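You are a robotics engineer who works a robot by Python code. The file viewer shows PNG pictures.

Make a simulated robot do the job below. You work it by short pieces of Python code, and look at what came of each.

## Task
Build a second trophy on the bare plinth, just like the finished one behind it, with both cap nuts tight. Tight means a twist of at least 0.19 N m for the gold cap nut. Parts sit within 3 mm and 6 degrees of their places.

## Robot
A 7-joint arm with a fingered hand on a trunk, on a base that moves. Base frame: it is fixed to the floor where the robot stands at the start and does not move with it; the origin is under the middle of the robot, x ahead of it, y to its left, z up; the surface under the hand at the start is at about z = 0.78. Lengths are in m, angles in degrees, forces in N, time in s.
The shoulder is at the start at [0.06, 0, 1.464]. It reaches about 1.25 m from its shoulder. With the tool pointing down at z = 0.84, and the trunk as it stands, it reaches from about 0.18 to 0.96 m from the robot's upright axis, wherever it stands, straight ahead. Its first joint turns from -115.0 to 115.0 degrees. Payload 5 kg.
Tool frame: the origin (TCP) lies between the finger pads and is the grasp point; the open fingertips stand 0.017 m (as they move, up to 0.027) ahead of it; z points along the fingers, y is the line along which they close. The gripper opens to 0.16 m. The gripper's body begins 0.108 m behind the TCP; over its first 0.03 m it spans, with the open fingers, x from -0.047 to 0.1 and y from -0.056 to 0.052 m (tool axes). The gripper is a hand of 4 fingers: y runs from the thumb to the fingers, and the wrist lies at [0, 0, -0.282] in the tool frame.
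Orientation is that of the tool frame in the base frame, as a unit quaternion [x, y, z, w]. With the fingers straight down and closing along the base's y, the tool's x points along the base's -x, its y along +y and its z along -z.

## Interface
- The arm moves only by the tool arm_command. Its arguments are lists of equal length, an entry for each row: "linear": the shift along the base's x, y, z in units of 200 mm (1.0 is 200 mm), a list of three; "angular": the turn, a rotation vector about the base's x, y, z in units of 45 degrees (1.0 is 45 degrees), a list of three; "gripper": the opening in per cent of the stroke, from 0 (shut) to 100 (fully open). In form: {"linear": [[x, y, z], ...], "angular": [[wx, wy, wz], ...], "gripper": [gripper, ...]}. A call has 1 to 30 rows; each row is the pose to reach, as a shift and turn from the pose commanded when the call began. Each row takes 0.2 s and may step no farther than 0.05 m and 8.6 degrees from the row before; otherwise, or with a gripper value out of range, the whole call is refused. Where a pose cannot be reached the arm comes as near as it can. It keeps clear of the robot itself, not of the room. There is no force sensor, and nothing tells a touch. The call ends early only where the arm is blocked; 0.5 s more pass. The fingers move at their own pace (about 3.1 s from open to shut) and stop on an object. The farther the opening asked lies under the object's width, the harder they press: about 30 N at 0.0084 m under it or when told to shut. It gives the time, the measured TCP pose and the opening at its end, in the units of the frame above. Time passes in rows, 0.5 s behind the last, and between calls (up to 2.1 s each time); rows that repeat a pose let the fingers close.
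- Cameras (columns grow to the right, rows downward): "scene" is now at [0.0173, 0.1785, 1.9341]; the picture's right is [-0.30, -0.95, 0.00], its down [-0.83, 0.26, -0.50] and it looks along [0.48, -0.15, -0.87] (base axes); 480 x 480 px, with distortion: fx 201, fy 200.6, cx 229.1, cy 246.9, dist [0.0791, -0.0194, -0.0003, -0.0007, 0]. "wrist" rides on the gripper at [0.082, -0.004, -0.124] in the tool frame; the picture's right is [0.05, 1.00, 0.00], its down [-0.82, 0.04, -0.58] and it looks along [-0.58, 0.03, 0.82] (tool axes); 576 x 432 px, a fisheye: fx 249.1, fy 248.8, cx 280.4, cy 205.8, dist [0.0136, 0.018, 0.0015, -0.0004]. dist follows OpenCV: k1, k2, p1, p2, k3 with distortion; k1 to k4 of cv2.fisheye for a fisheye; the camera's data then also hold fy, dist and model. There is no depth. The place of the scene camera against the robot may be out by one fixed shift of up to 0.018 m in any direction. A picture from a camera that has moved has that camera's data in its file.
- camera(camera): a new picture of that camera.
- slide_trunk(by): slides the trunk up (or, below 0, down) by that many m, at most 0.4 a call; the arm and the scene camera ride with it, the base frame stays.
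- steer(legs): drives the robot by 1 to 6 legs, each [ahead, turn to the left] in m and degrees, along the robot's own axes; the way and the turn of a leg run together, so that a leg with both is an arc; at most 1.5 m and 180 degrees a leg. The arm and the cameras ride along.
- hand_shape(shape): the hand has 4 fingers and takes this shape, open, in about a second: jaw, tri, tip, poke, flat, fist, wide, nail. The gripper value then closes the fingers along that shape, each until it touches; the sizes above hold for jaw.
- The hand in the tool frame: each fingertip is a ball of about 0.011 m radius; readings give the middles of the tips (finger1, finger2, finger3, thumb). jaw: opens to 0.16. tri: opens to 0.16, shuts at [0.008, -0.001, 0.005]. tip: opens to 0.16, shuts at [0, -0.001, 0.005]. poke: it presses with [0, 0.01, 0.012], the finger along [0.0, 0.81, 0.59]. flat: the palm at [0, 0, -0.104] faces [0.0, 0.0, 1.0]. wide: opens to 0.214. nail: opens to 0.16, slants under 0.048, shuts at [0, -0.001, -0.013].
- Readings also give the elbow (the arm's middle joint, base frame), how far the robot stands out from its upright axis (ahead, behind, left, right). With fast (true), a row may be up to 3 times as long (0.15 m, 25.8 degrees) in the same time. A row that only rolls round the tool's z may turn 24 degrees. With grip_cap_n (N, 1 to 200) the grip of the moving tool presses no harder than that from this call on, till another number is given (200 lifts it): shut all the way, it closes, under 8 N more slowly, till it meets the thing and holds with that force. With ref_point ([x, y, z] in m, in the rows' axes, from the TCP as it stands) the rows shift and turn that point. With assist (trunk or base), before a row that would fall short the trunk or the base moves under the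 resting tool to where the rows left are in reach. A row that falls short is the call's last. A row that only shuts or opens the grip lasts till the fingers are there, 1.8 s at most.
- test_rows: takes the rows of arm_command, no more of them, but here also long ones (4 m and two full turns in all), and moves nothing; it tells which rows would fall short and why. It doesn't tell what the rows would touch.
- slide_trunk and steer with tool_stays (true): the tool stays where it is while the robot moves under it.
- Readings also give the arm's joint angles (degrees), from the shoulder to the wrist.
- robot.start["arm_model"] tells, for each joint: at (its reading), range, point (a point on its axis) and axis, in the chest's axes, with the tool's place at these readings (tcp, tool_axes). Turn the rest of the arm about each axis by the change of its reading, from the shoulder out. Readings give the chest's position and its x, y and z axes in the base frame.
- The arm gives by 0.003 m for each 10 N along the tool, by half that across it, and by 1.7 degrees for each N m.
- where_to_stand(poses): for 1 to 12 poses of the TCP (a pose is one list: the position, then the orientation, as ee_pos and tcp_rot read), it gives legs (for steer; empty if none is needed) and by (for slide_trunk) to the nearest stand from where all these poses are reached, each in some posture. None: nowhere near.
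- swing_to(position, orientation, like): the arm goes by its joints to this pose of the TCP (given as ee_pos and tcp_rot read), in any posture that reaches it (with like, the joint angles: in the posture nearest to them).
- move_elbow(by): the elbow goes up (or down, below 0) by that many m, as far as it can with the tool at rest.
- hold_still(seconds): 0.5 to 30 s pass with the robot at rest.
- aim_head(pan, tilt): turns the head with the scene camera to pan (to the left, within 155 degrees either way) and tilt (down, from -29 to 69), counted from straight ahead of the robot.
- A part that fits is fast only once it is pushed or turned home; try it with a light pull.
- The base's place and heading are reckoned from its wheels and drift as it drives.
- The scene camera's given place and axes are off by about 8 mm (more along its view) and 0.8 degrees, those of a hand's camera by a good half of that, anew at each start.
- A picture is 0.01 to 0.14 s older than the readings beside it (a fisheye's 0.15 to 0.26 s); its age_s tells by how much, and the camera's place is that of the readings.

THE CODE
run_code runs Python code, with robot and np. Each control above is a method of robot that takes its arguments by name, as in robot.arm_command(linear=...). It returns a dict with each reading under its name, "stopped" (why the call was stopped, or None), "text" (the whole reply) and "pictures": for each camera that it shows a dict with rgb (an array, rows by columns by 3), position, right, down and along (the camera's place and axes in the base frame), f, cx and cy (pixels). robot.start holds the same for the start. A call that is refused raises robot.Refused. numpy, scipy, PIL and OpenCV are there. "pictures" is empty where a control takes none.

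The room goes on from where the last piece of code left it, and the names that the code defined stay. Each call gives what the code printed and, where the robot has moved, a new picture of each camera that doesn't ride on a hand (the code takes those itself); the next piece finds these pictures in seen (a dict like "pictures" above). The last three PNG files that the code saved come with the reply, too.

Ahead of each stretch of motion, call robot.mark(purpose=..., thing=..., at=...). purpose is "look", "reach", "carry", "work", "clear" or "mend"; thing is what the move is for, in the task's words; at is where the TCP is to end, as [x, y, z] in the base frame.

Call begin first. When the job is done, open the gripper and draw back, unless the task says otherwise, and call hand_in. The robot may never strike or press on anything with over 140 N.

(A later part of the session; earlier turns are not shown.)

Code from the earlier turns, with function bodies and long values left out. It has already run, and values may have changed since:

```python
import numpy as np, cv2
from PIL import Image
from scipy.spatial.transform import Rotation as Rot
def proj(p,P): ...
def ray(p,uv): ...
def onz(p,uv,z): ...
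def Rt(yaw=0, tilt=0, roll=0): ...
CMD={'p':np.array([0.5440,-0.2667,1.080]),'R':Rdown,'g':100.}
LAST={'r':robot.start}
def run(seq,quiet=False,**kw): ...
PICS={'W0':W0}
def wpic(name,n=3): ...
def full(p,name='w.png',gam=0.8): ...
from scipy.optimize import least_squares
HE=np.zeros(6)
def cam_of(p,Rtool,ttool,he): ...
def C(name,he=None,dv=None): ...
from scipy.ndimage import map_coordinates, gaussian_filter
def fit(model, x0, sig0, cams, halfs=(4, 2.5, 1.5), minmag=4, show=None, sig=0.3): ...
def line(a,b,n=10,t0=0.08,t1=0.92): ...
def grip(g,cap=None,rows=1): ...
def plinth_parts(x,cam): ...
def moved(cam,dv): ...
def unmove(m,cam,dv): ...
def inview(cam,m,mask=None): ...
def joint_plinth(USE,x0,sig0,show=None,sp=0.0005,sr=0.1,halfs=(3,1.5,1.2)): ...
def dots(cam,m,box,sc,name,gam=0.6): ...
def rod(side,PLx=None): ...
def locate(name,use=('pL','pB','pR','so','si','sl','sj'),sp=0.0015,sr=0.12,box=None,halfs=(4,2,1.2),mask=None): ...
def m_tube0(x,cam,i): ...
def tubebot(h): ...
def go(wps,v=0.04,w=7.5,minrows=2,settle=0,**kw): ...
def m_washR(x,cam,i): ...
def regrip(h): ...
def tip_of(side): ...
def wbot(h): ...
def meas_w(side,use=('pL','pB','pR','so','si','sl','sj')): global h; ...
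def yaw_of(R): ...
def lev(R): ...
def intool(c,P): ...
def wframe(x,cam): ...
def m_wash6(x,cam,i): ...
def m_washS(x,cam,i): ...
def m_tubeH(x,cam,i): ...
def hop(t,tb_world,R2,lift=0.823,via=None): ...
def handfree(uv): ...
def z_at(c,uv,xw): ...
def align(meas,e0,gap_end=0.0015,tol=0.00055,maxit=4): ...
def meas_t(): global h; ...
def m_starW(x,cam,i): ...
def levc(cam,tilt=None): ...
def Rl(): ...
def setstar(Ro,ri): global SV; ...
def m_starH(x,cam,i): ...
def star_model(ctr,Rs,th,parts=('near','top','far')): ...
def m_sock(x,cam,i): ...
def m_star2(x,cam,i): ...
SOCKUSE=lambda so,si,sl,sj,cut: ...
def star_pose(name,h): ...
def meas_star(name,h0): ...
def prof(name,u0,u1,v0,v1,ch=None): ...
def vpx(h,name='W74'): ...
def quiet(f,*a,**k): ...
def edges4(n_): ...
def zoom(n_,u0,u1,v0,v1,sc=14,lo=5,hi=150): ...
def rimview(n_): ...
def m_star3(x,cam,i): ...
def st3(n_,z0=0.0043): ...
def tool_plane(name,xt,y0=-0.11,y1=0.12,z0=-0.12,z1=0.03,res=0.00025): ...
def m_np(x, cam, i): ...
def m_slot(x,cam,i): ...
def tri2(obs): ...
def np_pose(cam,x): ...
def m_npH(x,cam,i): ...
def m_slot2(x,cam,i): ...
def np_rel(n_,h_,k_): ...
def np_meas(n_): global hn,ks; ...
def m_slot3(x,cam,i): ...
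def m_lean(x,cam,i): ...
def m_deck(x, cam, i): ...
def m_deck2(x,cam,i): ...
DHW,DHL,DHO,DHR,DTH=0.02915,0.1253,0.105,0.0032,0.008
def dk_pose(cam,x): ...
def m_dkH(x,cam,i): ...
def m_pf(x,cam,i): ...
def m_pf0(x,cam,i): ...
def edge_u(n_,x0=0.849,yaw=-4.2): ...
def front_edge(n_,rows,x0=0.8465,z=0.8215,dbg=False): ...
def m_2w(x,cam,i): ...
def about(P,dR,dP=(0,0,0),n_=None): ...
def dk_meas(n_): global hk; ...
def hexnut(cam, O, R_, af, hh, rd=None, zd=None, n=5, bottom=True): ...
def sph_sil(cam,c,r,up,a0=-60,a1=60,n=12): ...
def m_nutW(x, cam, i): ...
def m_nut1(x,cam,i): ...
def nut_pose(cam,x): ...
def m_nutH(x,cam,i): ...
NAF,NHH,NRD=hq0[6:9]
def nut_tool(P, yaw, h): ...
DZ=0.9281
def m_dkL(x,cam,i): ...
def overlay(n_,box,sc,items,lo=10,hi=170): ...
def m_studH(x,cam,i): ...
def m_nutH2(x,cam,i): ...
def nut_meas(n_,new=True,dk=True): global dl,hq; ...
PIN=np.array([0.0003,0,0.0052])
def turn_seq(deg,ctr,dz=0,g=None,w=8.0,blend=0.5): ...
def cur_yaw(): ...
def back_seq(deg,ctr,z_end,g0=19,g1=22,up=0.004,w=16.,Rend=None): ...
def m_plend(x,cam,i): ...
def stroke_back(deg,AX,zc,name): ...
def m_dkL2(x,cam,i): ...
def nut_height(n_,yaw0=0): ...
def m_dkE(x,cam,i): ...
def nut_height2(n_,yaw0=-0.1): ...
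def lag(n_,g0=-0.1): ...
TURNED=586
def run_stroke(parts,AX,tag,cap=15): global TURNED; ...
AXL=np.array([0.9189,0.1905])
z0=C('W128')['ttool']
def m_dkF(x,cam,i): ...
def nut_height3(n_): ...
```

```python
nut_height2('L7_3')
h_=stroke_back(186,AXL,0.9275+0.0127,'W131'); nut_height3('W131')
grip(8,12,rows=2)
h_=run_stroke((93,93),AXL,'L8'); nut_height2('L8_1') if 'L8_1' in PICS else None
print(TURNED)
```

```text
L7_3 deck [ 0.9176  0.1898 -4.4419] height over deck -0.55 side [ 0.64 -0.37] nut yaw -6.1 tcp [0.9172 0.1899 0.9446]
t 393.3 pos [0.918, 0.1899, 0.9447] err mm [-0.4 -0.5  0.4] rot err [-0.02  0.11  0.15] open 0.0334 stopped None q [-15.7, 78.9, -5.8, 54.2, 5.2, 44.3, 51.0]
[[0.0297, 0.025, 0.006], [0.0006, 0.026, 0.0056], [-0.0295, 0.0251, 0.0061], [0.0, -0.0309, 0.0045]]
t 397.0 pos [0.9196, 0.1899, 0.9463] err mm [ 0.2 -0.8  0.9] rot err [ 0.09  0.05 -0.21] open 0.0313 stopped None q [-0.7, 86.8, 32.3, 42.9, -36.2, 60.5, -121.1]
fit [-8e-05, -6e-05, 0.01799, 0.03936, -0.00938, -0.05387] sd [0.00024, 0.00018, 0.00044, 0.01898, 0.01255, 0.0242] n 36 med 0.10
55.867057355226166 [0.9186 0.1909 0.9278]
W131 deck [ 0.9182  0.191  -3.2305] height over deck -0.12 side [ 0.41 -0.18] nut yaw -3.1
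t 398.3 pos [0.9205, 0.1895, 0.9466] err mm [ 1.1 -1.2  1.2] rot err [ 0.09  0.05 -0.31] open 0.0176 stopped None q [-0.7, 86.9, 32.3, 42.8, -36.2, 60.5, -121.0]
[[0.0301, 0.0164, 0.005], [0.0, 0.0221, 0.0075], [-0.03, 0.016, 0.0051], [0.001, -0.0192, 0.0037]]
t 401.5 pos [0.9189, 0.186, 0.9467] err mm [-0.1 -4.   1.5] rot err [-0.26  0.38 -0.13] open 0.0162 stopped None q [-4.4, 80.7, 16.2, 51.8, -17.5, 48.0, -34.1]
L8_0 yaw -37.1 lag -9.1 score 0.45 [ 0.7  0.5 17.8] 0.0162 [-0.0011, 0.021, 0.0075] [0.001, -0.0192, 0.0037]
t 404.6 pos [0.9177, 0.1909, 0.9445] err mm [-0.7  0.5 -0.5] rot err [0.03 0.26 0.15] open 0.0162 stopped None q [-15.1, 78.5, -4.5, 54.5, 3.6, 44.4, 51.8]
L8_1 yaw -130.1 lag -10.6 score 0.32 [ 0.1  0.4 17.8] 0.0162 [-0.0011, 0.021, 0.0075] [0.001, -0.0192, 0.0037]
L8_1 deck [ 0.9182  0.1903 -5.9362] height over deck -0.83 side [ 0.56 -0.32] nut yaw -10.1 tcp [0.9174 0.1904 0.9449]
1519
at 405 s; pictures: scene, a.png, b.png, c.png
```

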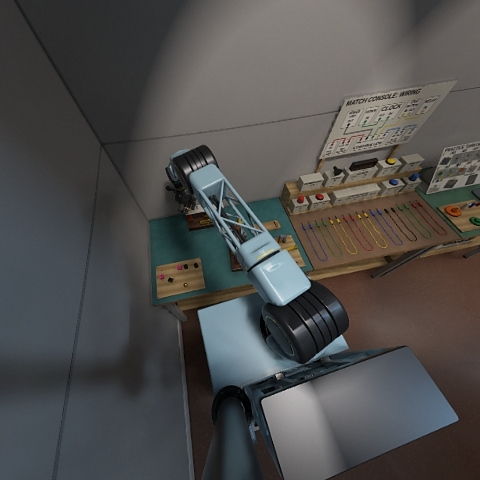

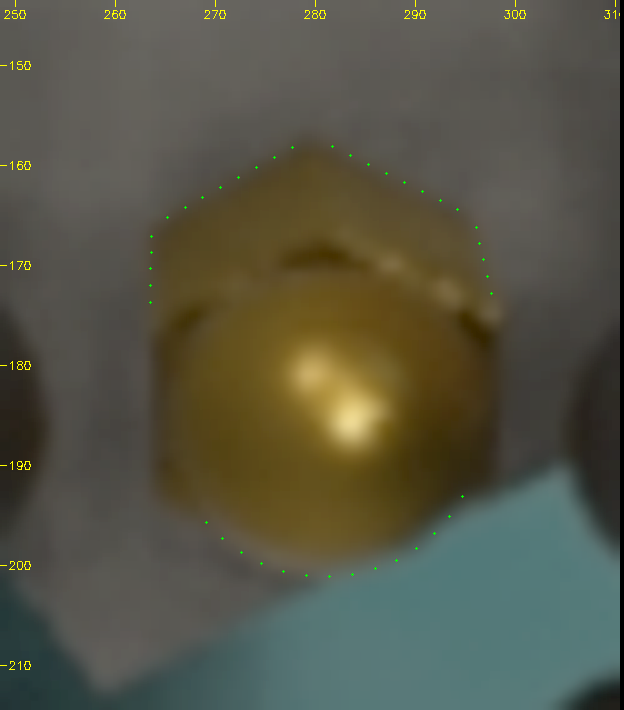

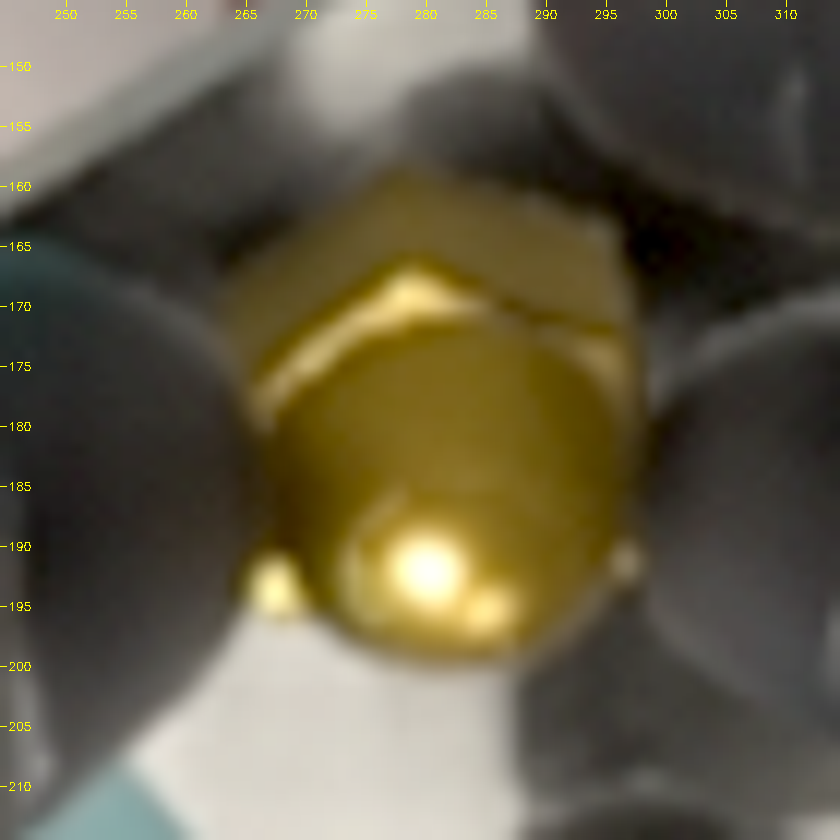

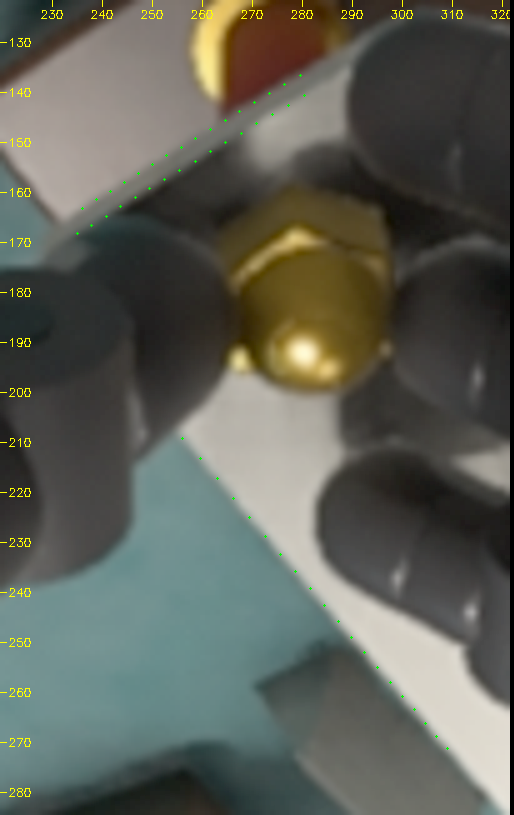

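```python
h_=stroke_back(190,AXL,0.9275+0.0127,'W132'); nut_height3('W132')
grip(8,12,rows=2)
h_=run_stroke((40,50,50,50),AXL,'L9',cap=20)
print(TURNED)
```

```text
t 406.1 pos [0.9196, 0.1889, 0.9456] err mm [ 1.2 -1.5  0.6] rot err [0.03 0.   0.05] open 0.0309 stopped None q [-15.1, 78.6, -4.5, 54.3, 3.6, 44.4, 51.9]
[[0.0302, 0.0255, 0.006], [-0.0006, 0.0262, 0.0072], [-0.0294, 0.0253, 0.0062], [0.0001, -0.0279, 0.004]]
t 409.9 pos [0.9196, 0.1901, 0.9444] err mm [ 0.2 -0.6 -1. ] rot err [-0.03  0.01  0.16] open 0.0304 stopped None q [-0.9, 86.4, 31.7, 43.4, -36.0, 60.4, -125.1]
fit [-2e-05, -0.00015, 0.01781, 0.05112, -0.0067, -0.0247] sd [0.00024, 0.00018, 0.00046, 0.02093, 0.01303, 0.02391] n 38 med 0.13
59.867057355226194 [0.9183 0.1901 0.9274]
W132 deck [ 0.9178  0.19   -3.6742] height over deck -0.15 side [ 0.41 -0.15] nut yaw -1.6
t 411.6 pos [0.9207, 0.1894, 0.9456] err mm [ 1.3 -1.3  0.2] rot err [-0.04  0.01 -0.1 ] open 0.0168 stopped None q [-0.9, 86.4, 31.7, 43.3, -35.9, 60.4, -125.0]
[[0.0296, 0.0117, 0.0056], [-0.0009, 0.0222, 0.0073], [-0.0297, 0.0136, 0.0055], [0.0004, -0.0202, 0.0031]]
t 413.7 pos [0.9209, 0.1908, 0.9471] err mm [1.5 0.4 1.9] rot err [ 0.03 -0.28  0.01] open 0.0147 stopped None q [-1.1, 84.3, 27.4, 46.4, -29.8, 55.8, -87.1]
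L9_0 yaw 19.9 lag -5.4 score 0.61 [-2.9  0.8 17.8] 0.0147 [0.0007, 0.0212, 0.007] [-0.0001, -0.0198, 0.0035]
t 416.0 pos [0.9224, 0.1871, 0.9472] err mm [ 3.3 -2.9  2.2] rot err [-0.23 -0.35 -0.18] open 0.0147 stopped None q [-3.6, 80.6, 18.0, 51.8, -19.5, 48.4, -40.4]
L9_1 yaw -30.1 lag -3.2 score 0.47 [-2.3  0.  17.8] 0.0147 [-0.0008, 0.0199, 0.0067] [-0.0001, -0.0198, 0.0035]
t 418.3 pos [0.9176, 0.1854, 0.9471] err mm [-1.1 -4.6  2.3] rot err [ 0.03  0.26 -0.08] open 0.0163 stopped None q [-8.3, 78.6, 8.0, 54.8, -9.5, 44.0, 6.5]
L9_2 yaw -80.1 lag -4.7 score 0.42 [-1.1 -0.1 17.8] 0.0163 [0.0, 0.0193, 0.0063] [0.0002, -0.0205, 0.0037]
t 420.6 pos [0.9175, 0.1909, 0.9473] err mm [-0.9  0.5  2.7] rot err [-0.02  0.11  0.05] open 0.0155 stopped None q [-15.1, 78.7, -4.2, 54.5, 3.1, 44.0, 52.3]
L9_3 yaw -130.1 lag 16.3 score 0.49 [-0.4  0.4 17.9] 0.0155 [0.0005, 0.0211, 0.0066] [0.0002, -0.0205, 0.0037]
lagging
1709
at 421 s; pictures: scene, a.png, c.png, b.png
```

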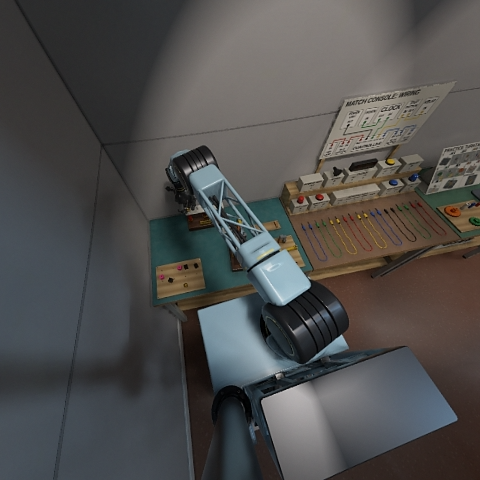

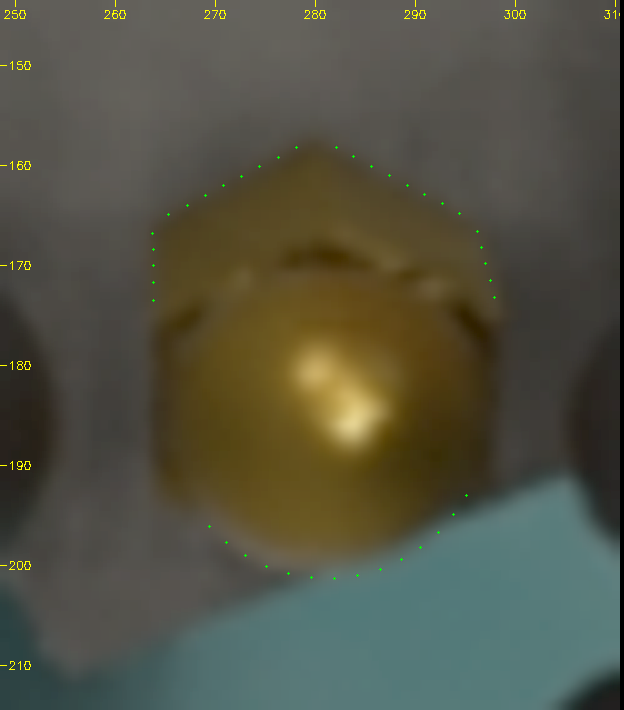

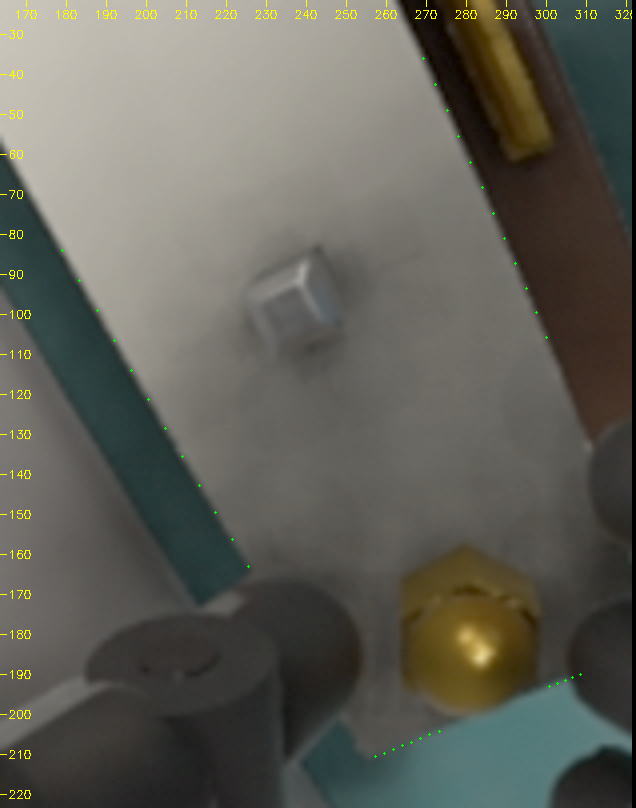

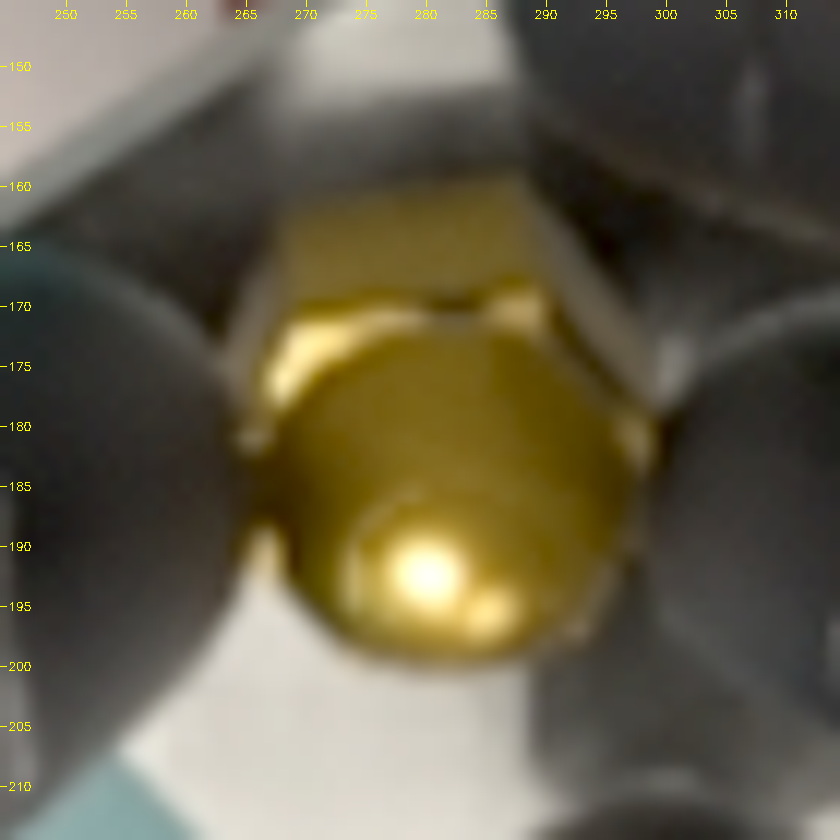

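```python
Image.fromarray(np.vstack([np.hstack([zoom(n_,245,315,145,215,6,5,160) for n_ in row]) for row in (('L8_1','W132','L9_0'),('L9_1','L9_2','L9_3'))])).save('a.png')
for n_ in ('L8_0','L8_1','L9_0','L9_1','L9_2','L9_3'): print(n_,PICS[n_]['r']['fingertips'],PICS[n_]['r']['ee_pos'],PICS[n_]['cmd']['p'])
full(PICS['L9_3'])
```

```text
L8_0 [[0.0298, 0.0138, 0.0038], [-0.0011, 0.021, 0.0075], [-0.0296, 0.013, 0.0041], [0.001, -0.0192, 0.0037]] [0.9189, 0.186, 0.9467] [0.919  0.19   0.9452]
L8_1 [[0.0298, 0.0138, 0.0038], [-0.0011, 0.021, 0.0075], [-0.0296, 0.013, 0.0041], [0.001, -0.0192, 0.0037]] [0.9177, 0.1909, 0.9445] [0.9184 0.1904 0.945 ]
L9_0 [[0.0296, 0.0117, 0.0056], [0.0007, 0.0212, 0.007], [-0.0297, 0.0136, 0.0055], [-0.0001, -0.0198, 0.0035]] [0.9209, 0.1908, 0.9471] [0.9194 0.1904 0.9452]
L9_1 [[0.0302, 0.0138, 0.0051], [-0.0008, 0.0199, 0.0067], [-0.0306, 0.0146, 0.0047], [-0.0001, -0.0198, 0.0035]] [0.9224, 0.1871, 0.9472] [0.9191 0.19   0.945 ]
L9_2 [[0.03, 0.0146, 0.0055], [0.0, 0.0193, 0.0063], [-0.0303, 0.0159, 0.0053], [0.0002, -0.0205, 0.0037]] [0.9176, 0.1854, 0.9471] [0.9187 0.19   0.9448]
L9_3 [[0.0294, 0.0119, 0.0044], [0.0005, 0.0211, 0.0066], [-0.0302, 0.0142, 0.0057], [0.0002, -0.0205, 0.0037]] [0.9175, 0.1909, 0.9473] [0.9184 0.1904 0.9446]
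at 421 s; pictures: a.png, w.png
```

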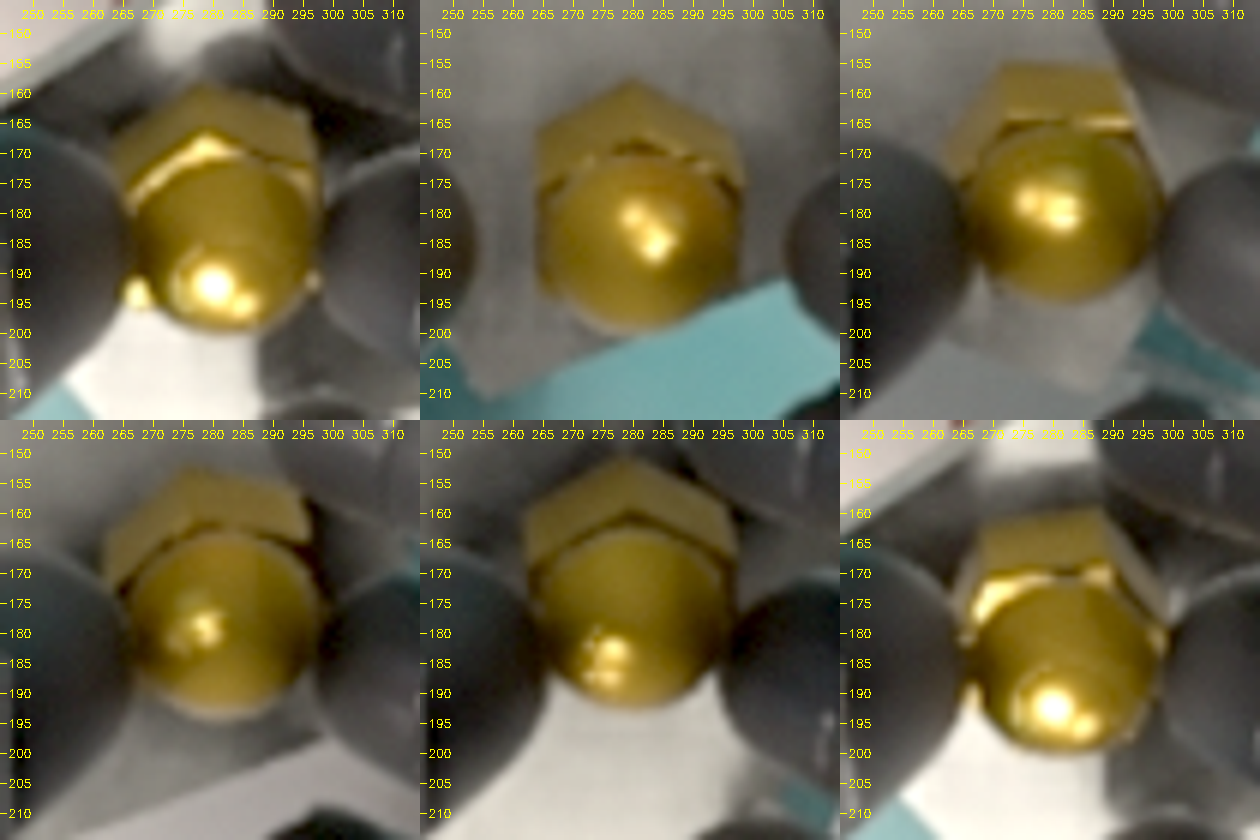

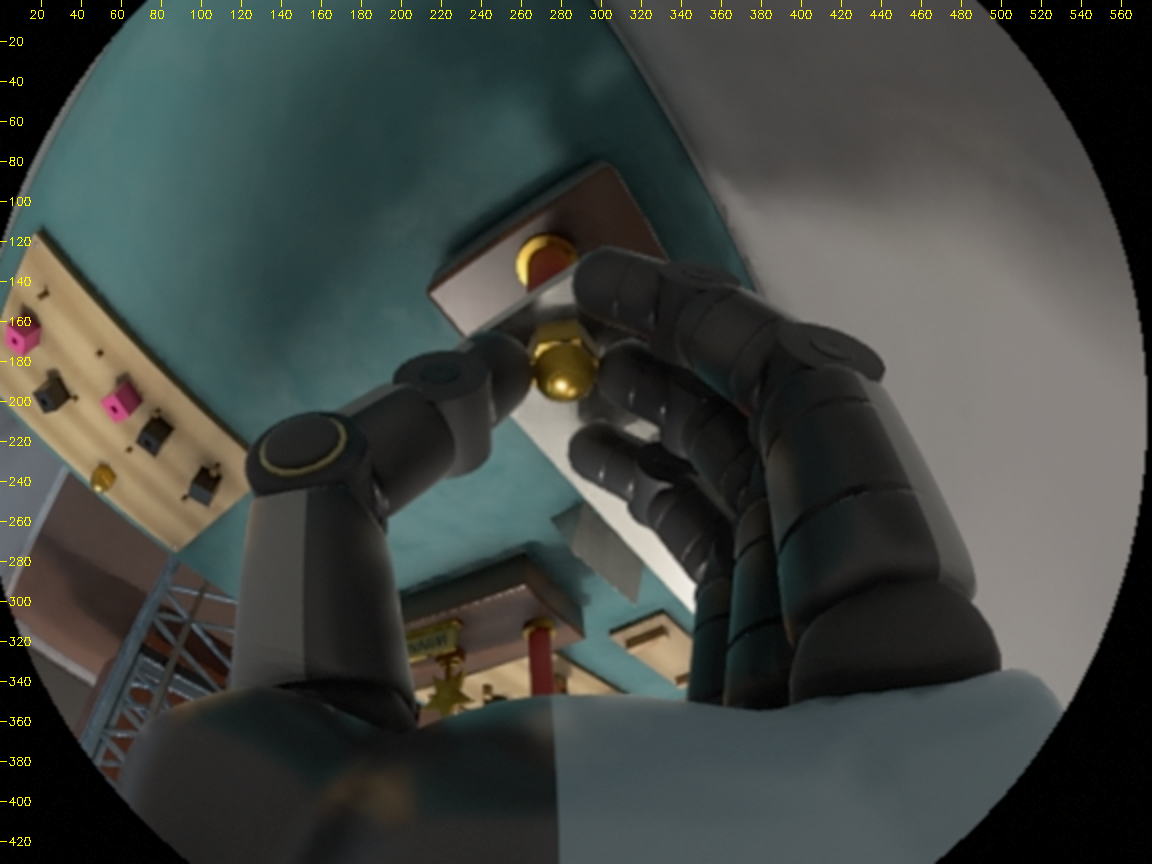

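```python
from scipy.optimize import minimize
def nut_angle(n_,show=None,zb=0.9278):
    cam=C(n_); im=cam['rgb'].astype(float)
    gold=gaussian_filter((im[...,0]+im[...,1])/2-im[...,2],0.6)/gaussian_filter(im.sum(2)/3+15,0.6)
    def pts(x):
        O=np.array([x[0],x[1],zb]); R_=Rot.from_euler('z',x[2],degrees=True); B,T,vis=hexnut(cam,O,R_,NAF,NHH)
        A=np.array(B[:6]+T[:6]); uv=proj(cam,A); hull=cv2.convexHull(uv.astype(np.float32))[:,0].astype(float); c=uv.mean(0); P=[];N=[]
        for a,b in zip(hull,np.roll(hull,-1,0)):
            L=np.linalg.norm(b-a); n=np.array([(b-a)[1],-(b-a)[0]])/max(L,1e-6); n*=np.sign(n@(a-c))
            for t in np.arange(0.25,L,0.5): P.append(a+(b-a)*t/L); N.append(n)
        P=np.array(P);N=np.array(N); k=P[:,1]<c[1]-4; return P[k],N[k]
    def sc(x):
        P,N=pts(x); f=lambda q:map_coordinates(gold,[q[:,1],q[:,0]],order=1); return -np.mean(f(P-1.2*N)-f(P+1.2*N))
    c0=cam['ttool']+cam['Rtool'].apply(PIN); ex=cam['Rtool'].apply([1,0,0])[:2]; best=[]
    for a in np.arange(0,60,7.5):
        for dx in (-0.003,0,0.003,0.006):
            x=np.r_[c0[:2]+dx*ex,a]; best.append((sc(x),x))
    res=[]
    for s_,x in sorted(best,key=lambda t:t[0])[:4]:
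        r=minimize(lambda q:sc(q*[1e-3,1e-3,4]),x/[1e-3,1e-3,4],method='Nelder-Mead',options=dict(xatol=.02,fatol=1e-4,initial_simplex=x/[1e-3,1e-3,4]+np.vstack([np.zeros(3),np.eye(3)]))); res.append((r.fun,r.x*[1e-3,1e-3,4]))
    s_,x=min(res,key=lambda t:t[0]); ey=cam['Rtool'].apply([0,1,0]); yaw=np.degrees(np.arctan2(ey[1],ey[0]))-90
    lagv=((yaw+90)-x[2]+30)%60-30; t=cam['Rtool'].inv().apply(np.r_[x[:2],zb+0.012]-cam['ttool'])
    print(n_,'hand yaw %.1f nut %.1f lag %.1f score %.2f'%(yaw,(x[2]-90)%60,lagv,-s_),'pos',np.round(x[:2],4),'in tool',np.round(t*1000,1))
    if show:
        im=zoom(n_,245,315,145,215,10,5,160)
        for q in pts(x)[0][::3]: cv2.circle(im,tuple(np.round((q-[245,145]+.5)*10).astype(int).tolist()),2,(0,255,0),-1)
        Image.fromarray(im).save(show)
    return (x[2]-90)%60,lagv,x[:2],t
for n_ in ('W130','L7_3','W131','L8_0','L8_1','W132','L9_0','L9_1','L9_2','L9_3'): nut_angle(n_,'a.png' if n_=='L9_3' else ('b.png' if n_=='L9_1' else None))
```

```text
W130 hand yaw 56.7 nut 58.4 lag -1.7 score 0.29 pos [0.9187 0.1917] in tool [-1.6  0.2  6.6]
L7_3 hand yaw -130.1 nut 57.2 lag -7.2 score 0.25 pos [0.9183 0.1889] in tool [-0.1  1.2  4.8]
W131 hand yaw 55.7 nut 57.3 lag -1.6 score 0.30 pos [0.919  0.1913] in tool [-0.4  0.6  6. ]
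L8_0 hand yaw -37.2 nut 31.0 lag -8.2 score 0.24 pos [0.9196 0.1886] in tool [0.3 1.1 6.3]
L8_1 hand yaw -130.0 nut 57.6 lag -7.6 score 0.25 pos [0.9183 0.1898] in tool [0.1 0.8 5.1]
W132 hand yaw 60.0 nut 1.5 lag -1.5 score 0.29 pos [0.9185 0.1905] in tool [-0.1  0.6  5.4]
L9_0 hand yaw 19.9 nut 45.0 lag -25.1 score 0.26 pos [0.9185 0.1897] in tool [ 2.2 -0.1  7.1]
L9_1 hand yaw -30.3 nut 45.4 lag -15.6 score 0.24 pos [0.919  0.1898] in tool [3.4 0.9 7.8]
L9_2 hand yaw -80.2 nut 45.8 lag -6.0 score 0.22 pos [0.9175 0.1899] in tool [ 4.3 -0.3  7.6]
L9_3 hand yaw -130.1 nut 22.7 lag 27.2 score 0.21 pos [0.9156 0.1904] in tool [-1.3 -1.   6.5]
at 421 s; pictures: b.png, a.png
```

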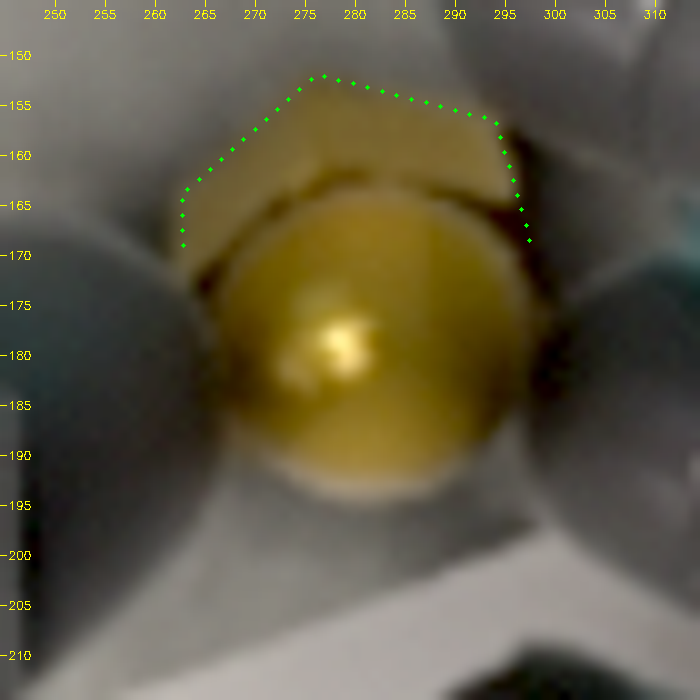

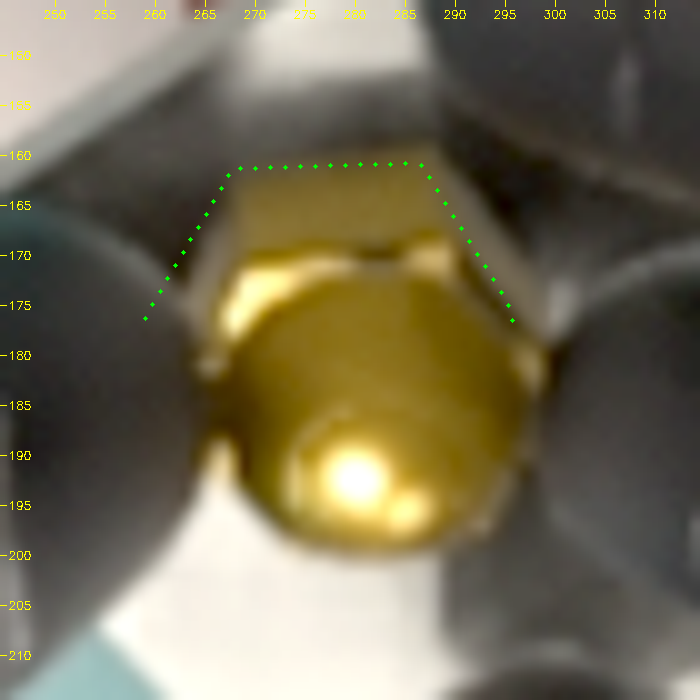

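```python
def delta6(na,nb,show=None):
    ca=C(na); A=cv2.cvtColor(PICS[na]['rgb'],cv2.COLOR_RGB2GRAY); B=cv2.cvtColor(PICS[nb]['rgb'],cv2.COLOR_RGB2GRAY)
    B=np.clip(B.astype(float)*A.mean()/B.mean(),0,255).astype(np.uint8)
    mask=np.full(A.shape,255,np.uint8); cv2.fillPoly(mask,[np.array([(105,200),(190,165),(255,150),(280,112),(400,120),(475,170),(510,340),(560,432),(0,432),(40,340),(110,330)])],0)
    cv2.fillPoly(mask,[np.array([(215,250),(270,255),(335,305),(335,340),(215,340)])],255)
    yy,xx=np.mgrid[:432,:576]; mask[np.hypot(xx-280,yy-206)>275]=0
    p0=cv2.goodFeaturesToTrack(A,120,0.01,6,mask=mask); p1,st,er=cv2.calcOpticalFlowPyrLK(A,B,p0,None,winSize=(13,13),maxLevel=2,criteria=(3,50,0.001))
    p0=p0[st[:,0]==1,0].astype(float); p1=p1[st[:,0]==1,0].astype(float)
    d=ray(ca,p0); ok=d[:,2]<-0.12; p0,p1=p0[ok],p1[ok]; P=onz(ca,p0,0.80); ok=(P[:,0]>0.38)&(P[:,0]<1.03); p0,p1,P=p0[ok],p1[ok],P[ok]
    def f(x):
        c=cam_of(PICS[na],Rot.from_rotvec(x[3:])*ca['Rtool'],ca['ttool']+x[:3],HE); return (proj(c,P)-p1).ravel()
    s=least_squares(f,np.zeros(6),loss='cauchy',f_scale=0.15,x_scale=[1e-3]*6); sd=np.sqrt(np.diag(np.linalg.inv(s.jac.T@s.jac)))*0.15
    print(na,'->',nb,'n',len(P),'dpos mm',np.round(s.x[:3]*1000,2),'drot deg',np.round(np.degrees(s.x[3:]),3),'sd',np.round(np.degrees(sd[5]),3),'med',np.round(np.median(np.abs(s.fun)),2)); return s.x
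wpic('W133',6); delta6('L9_3','W133')
r=grip(19,rows=2)
wpic('W134',6); delta6('W133','W134'); nut_angle('W134','a.png')
print(PICS['W133']['r']['joint_angles'] if 'joint_angles' in PICS['W133']['r'] else PICS['W133']['r'].keys())
```

```text
L9_3 -> W133 n 90 dpos mm [ 0.01 -0.03 -0.04] drot deg [ 0.004  0.004 -0.003] sd 0.009 med 0.01
t 422.5 pos [0.919, 0.1897, 0.9451] err mm [ 0.6 -0.7  0.5] rot err [0.08 0.16 0.05] open 0.0323 stopped None q [-14.9, 78.9, -4.2, 54.1, 3.2, 44.2, 52.2]
[[0.0303, 0.0255, 0.0059], [0.0002, 0.0266, 0.006], [-0.0309, 0.0255, 0.0059], [-0.0007, -0.0291, 0.0045]]
W133 -> W134 n 92 dpos mm [ 1.42 -1.34 -1.48] drot deg [ 0.075  0.148 -0.027] sd 0.015 med 0.1
W134 hand yaw -130.1 nut 31.3 lag 18.6 score 0.24 pos [0.9175 0.189 ] in tool [-1.2 -0.6  5.4]
dict_keys(['stopped', 'text', 'time', 'ee_pos', 'tcp_rot', 'opening', 'shape', 'fingertips', 'joint angles', 'elbow', "joints allow a turn about the tool's z of", 'trunk travel left (down, up)', 'robot x, y, heading', 'stands out', 'chest position', 'chest axes', 'head pan, tilt', 'pictures'])
at 422 s; pictures: scene, a.png
```

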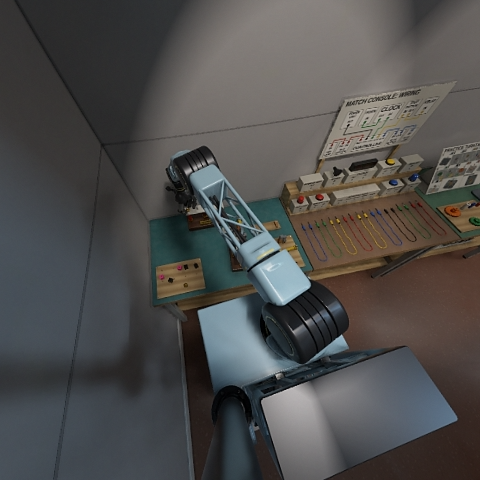

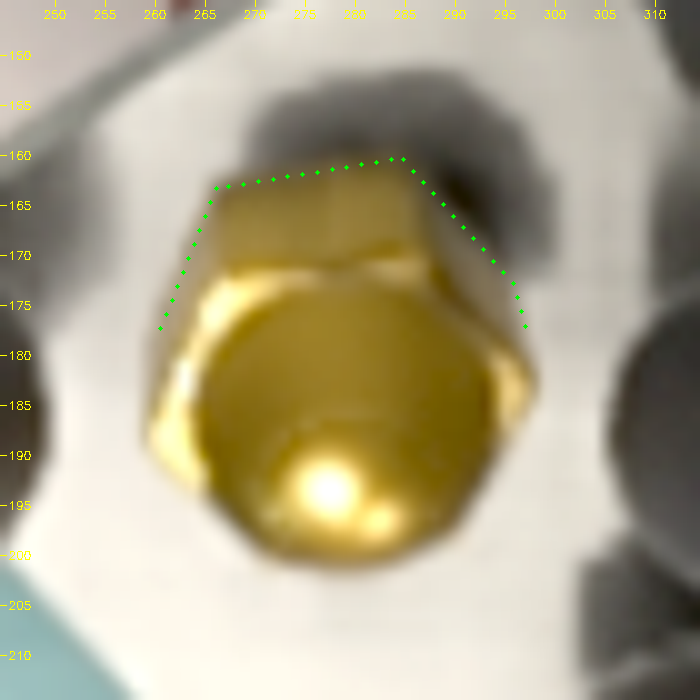

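```python
AXL=np.array([0.9183,0.1900])
seq=back_seq(47,AXL,0.9275+0.0124,up=0.002,g1=19,w=8); run(seq+[seq[-1]])
wpic('W135',3); nut_angle('W135')
grip(0,200,rows=3)
wpic('W136',3); nut_angle('W136'); delta6('W135','W136')
for i in range(2):
    seq=turn_seq(-10,AXL,0,w=4); run(seq+[seq[-1]]); n_=f'T{i}'; wpic(n_,4); nut_angle(n_); print(LAST['r']['fingertips'])
Image.fromarray(np.hstack([zoom(n_,245,315,145,215,4,5,160) for n_ in ('W135','W136','T0','T1')])).save('a.png')
```

```text
t 424.5 pos [0.9187, 0.1893, 0.9454] err mm [ 0.7 -0.3  0.3] rot err [-0.03  0.13 -0.17] open 0.0314 stopped None q [-9.0, 78.6, 6.8, 54.9, -8.2, 43.6, 9.1]
W135 hand yaw -83.2 nut 32.1 lag 4.7 score 0.24 pos [0.918  0.1891] in tool [-0.  -0.4  5.2]
t 426.1 pos [0.9182, 0.1884, 0.9459] err mm [ 0.2 -1.2  0.8] rot err [-0.03  0.13 -0.17] open 0.0136 stopped None q [-9.0, 78.6, 6.8, 54.9, -8.1, 43.5, 9.1]
[[0.0292, 0.0078, 0.0058], [0.0, 0.0221, 0.0063], [-0.0306, 0.0106, 0.0061], [-0.0011, -0.0252, 0.0035]]
W136 hand yaw -83.2 nut 31.2 lag 5.6 score 0.22 pos [0.918  0.1894] in tool [ 0.6 -0.2  5.4]
W135 -> W136 n 100 dpos mm [ 0.06 -0.46 -0.44] drot deg [ 0.004  0.027 -0.095] sd 0.012 med 0.07
t 427.8 pos [0.9186, 0.1874, 0.9513] err mm [ 0.6 -2.2  6.2] rot err [-0.22 -0.08 -0.07] open 0.0091 stopped None q [-10.4, 77.9, 4.2, 55.6, -5.7, 43.1, 18.3]
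T0 hand yaw -93.1 nut 15.7 lag 11.3 score 0.17 pos [0.9178 0.187 ] in tool [-0.4 -0.4 11.4]
[[0.0306, 0.0035, 0.0048], [-0.0001, 0.0161, 0.0047], [-0.0298, 0.006, 0.0043], [-0.0002, -0.0171, 0.0019]]
t 429.4 pos [0.9175, 0.1888, 0.9503] err mm [-0.4 -0.9  5.2] rot err [ 0.03  0.24 -0.06] open 0.0099 stopped None q [-11.7, 78.1, 1.9, 55.3, -3.1, 43.4, 27.3]
T1 hand yaw -103.1 nut 27.0 lag -10.2 score 0.23 pos [0.9179 0.1885] in tool [-0.2 -0.2 10.5]
[[0.0306, 0.0035, 0.0048], [0.0002, 0.0179, 0.0052], [-0.0298, 0.006, 0.0043], [0.0006, -0.0182, 0.0018]]
at 429 s; pictures: scene, a.png
```

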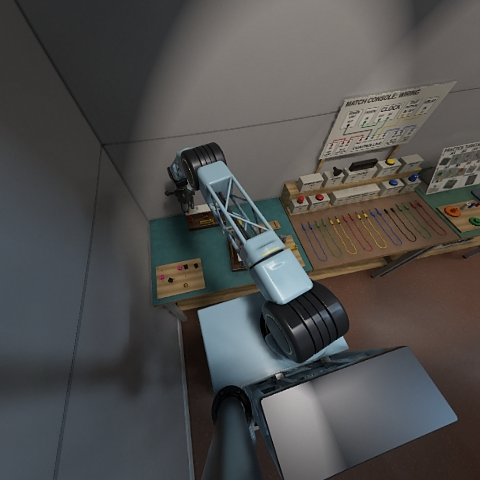

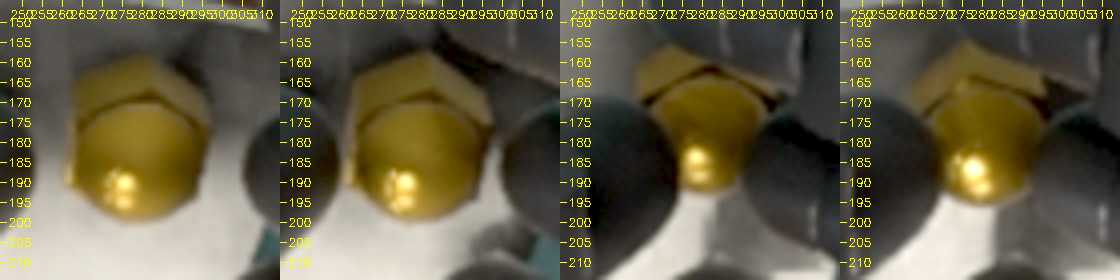

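```python
robot.mark(purpose='mend',thing='gold cap nut',at=[0.918,0.189,0.943])
grip(19,22)
NR2=-4.8
def at_nut(AX,yaw,zc,roll=None):
    R_=Rt(yaw,0,NR2 if roll is None else roll); return np.array([AX[0],AX[1],zc])-R_.apply([0,-0.0005,0.0053]),R_
AXL=np.array([0.9181,0.1897])
p_,R_=at_nut(AXL,-86,0.9277+0.0100)
go([(p_+[0,0,0.002],R_),(p_,R_,17)],v=0.003,w=6,settle=1)
wpic('W137',3); nut_angle('W137')
robot.mark(purpose='work',thing='gold cap nut',at=[0.918,0.189,0.943])
grip(6,22,rows=5)
wpic('W138',3); nut_angle('W138'); delta6('W137','W138')
Image.fromarray(np.hstack([zoom(n_,245,315,145,215,8,5,160) for n_ in ('W137','W138')])).save('a.png')
```

```text
t 431.2 pos [0.9177, 0.1895, 0.9467] err mm [-0.2 -0.2  1.6] rot err [ 0.03  0.24 -0.06] open 0.0331 stopped None q [-11.7, 78.4, 1.9, 55.1, -3.1, 43.1, 27.3]
[[0.0298, 0.025, 0.007], [0.0001, 0.0263, 0.0061], [-0.0297, 0.0261, 0.0057], [-0.0002, -0.0287, 0.0037]]
t 433.1 pos [0.9155, 0.1901, 0.944] err mm [-2.7  0.4  1. ] rot err [-0.17  0.25 -0.11] open 0.0291 stopped None q [-10.6, 78.0, 4.5, 56.6, -7.9, 41.3, 13.2]
W137 hand yaw -86.0 nut 31.4 lag 2.6 score 0.26 pos [0.9185 0.1895] in tool [-0.2  1.5  3.5]
t 435.6 pos [0.916, 0.1891, 0.9454] err mm [-2.2 -0.6  2.4] rot err [-0.18  0.25  0.05] open 0.0152 stopped None q [-10.6, 77.9, 4.5, 56.7, -7.9, 41.2, 13.2]
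[[0.0298, 0.0101, 0.0048], [0.0003, 0.0193, 0.0053], [-0.03, 0.0106, 0.006], [0.0006, -0.0198, 0.0034]]
W138 hand yaw -85.9 nut 32.2 lag 1.9 score 0.23 pos [0.9178 0.1891] in tool [0.1 1.  5.4]
W137 -> W138 n 92 dpos mm [-0.56 -0.79  0.59] drot deg [-0.13  -0.194  0.068] sd 0.018 med 0.11
at 436 s; pictures: scene, a.png
```

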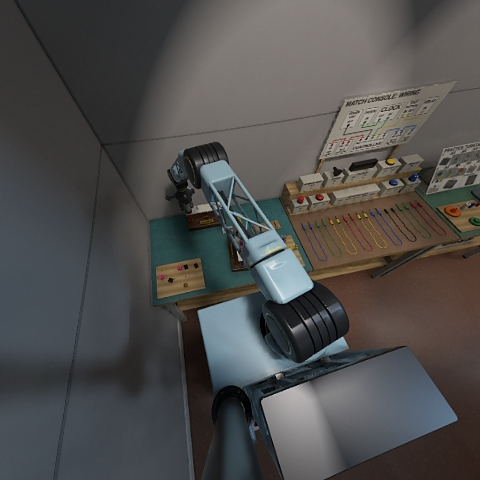

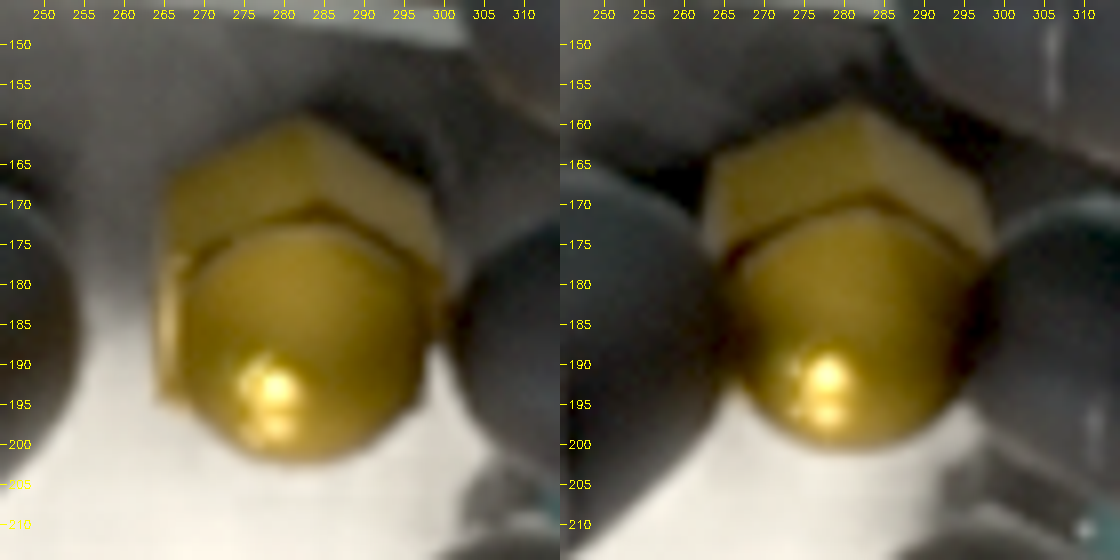

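```python
def turn_here(deg,dz=0,w=4,**kw):
    c0=CMD['p']+CMD['R'].apply(PIN); seq=turn_seq(deg,c0[:2],dz,w=w); return run(seq+[seq[-1]]*2,**kw)
def give(na,nb):
    # wrist lag from pictures against the commanded turn
    ca=PICS[na]['cmd']['R']; cb=PICS[nb]['cmd']['R']; x=delta6(na,nb); print('   wrist lags by %.2f deg'%(np.degrees(x[5])-np.degrees((cb*ca.inv()).as_rotvec()[2])))
prev='W138'
for i in range(2):
    turn_here(-8,-0.0005); n_=f'U{i}'; wpic(n_,4); nut_angle(n_); print(LAST['r']['fingertips']); give(prev,n_); prev=n_
Image.fromarray(np.hstack([zoom(n_,245,315,145,215,6,5,160) for n_ in ('W138','U0','U1')])).save('a.png')
```

```text
t 436.9 pos [0.9164, 0.1883, 0.9442] err mm [-1.7 -1.5  1.7] rot err [-0.15  0.42  0.1 ] open 0.0121 stopped None q [-11.6, 78.0, 2.6, 56.4, -5.9, 41.6, 20.2]
U0 hand yaw -93.9 nut 27.6 lag -1.5 score 0.23 pos [0.919  0.1901] in tool [1.8 1.7 4.3]
[[0.0301, 0.0064, 0.004], [0.0004, 0.0197, 0.0065], [-0.03, 0.008, 0.0037], [0.0005, -0.0197, 0.0031]]
W138 -> U0 n 70 dpos mm [-8.73 -2.6   1.66] drot deg [ 0.349 -1.11   0.588] sd 0.109 med 18.16
   wrist lags by 8.59 deg
t 438.6 pos [0.9162, 0.1877, 0.945] err mm [-1.9 -2.1  3. ] rot err [0.02 0.07 0.05] open 0.0101 stopped None q [-12.7, 77.9, 0.6, 56.4, -3.8, 41.4, 27.4]
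U1 hand yaw -101.9 nut 26.7 lag -8.6 score 0.21 pos [0.9169 0.1898] in tool [ 1.7 -0.4  5.3]
[[0.0299, 0.0088, 0.0048], [-0.0004, 0.017, 0.0062], [-0.0305, 0.009, 0.0051], [0.0001, -0.0191, 0.0039]]
U0 -> U1 n 62 dpos mm [-0.39  0.99 -0.61] drot deg [-0.669 -1.279  0.142] sd 0.047 med 12.52
   wrist lags by 8.14 deg
at 439 s; pictures: scene, a.png
```

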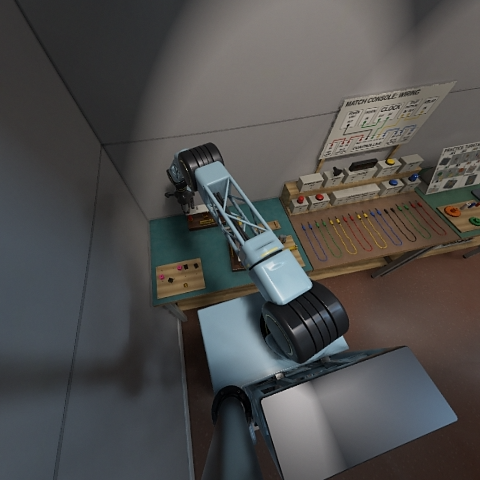

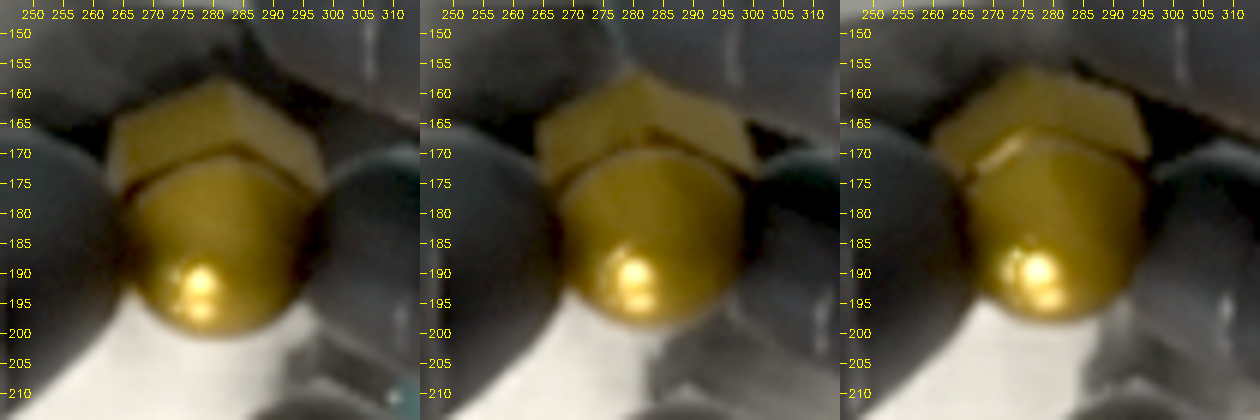

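```python
turn_here(-7,0); wpic('U2',5); nut_angle('U2'); print(LAST['r']['fingertips'])
grip(19,rows=2)
wpic('U3',5); nut_angle('U3'); delta6('U2','U3')
Image.fromarray(np.hstack([zoom(n_,245,315,145,215,8,5,160) for n_ in ('U2','U3')])).save('a.png')
```

```text
t 440.3 pos [0.9179, 0.1888, 0.9445] err mm [-0.2 -1.1  2.5] rot err [0.01 0.2  0.1 ] open 0.0102 stopped None q [-13.9, 78.3, -1.3, 55.6, -2.0, 42.3, 34.1]
U2 hand yaw -108.9 nut 30.3 lag -19.3 score 0.21 pos [0.9185 0.1897] in tool [0.6 0.1 4.4]
[[0.03, 0.0088, 0.0057], [0.0004, 0.0172, 0.0064], [-0.0303, 0.0101, 0.0041], [-0.0006, -0.0177, 0.003]]
t 442.2 pos [0.917, 0.1907, 0.9434] err mm [-1.1  0.8  1.4] rot err [ 0.02  0.2  -0.06] open 0.0355 stopped None q [-13.9, 78.3, -1.4, 55.7, -1.9, 42.1, 34.2]
[[0.0297, 0.0241, 0.0062], [-0.0001, 0.0265, 0.0075], [-0.0304, 0.0249, 0.0059], [0.0002, -0.033, 0.0045]]
U3 hand yaw -109.0 nut 29.8 lag -18.8 score 0.30 pos [0.9171 0.1896] in tool [-0.2  0.1  3.4]
U2 -> U3 n 85 dpos mm [ 0.45 -0.11 -2.71] drot deg [ 0.001  0.106 -0.083] sd 0.019 med 0.15
at 442 s; pictures: scene, a.png
```

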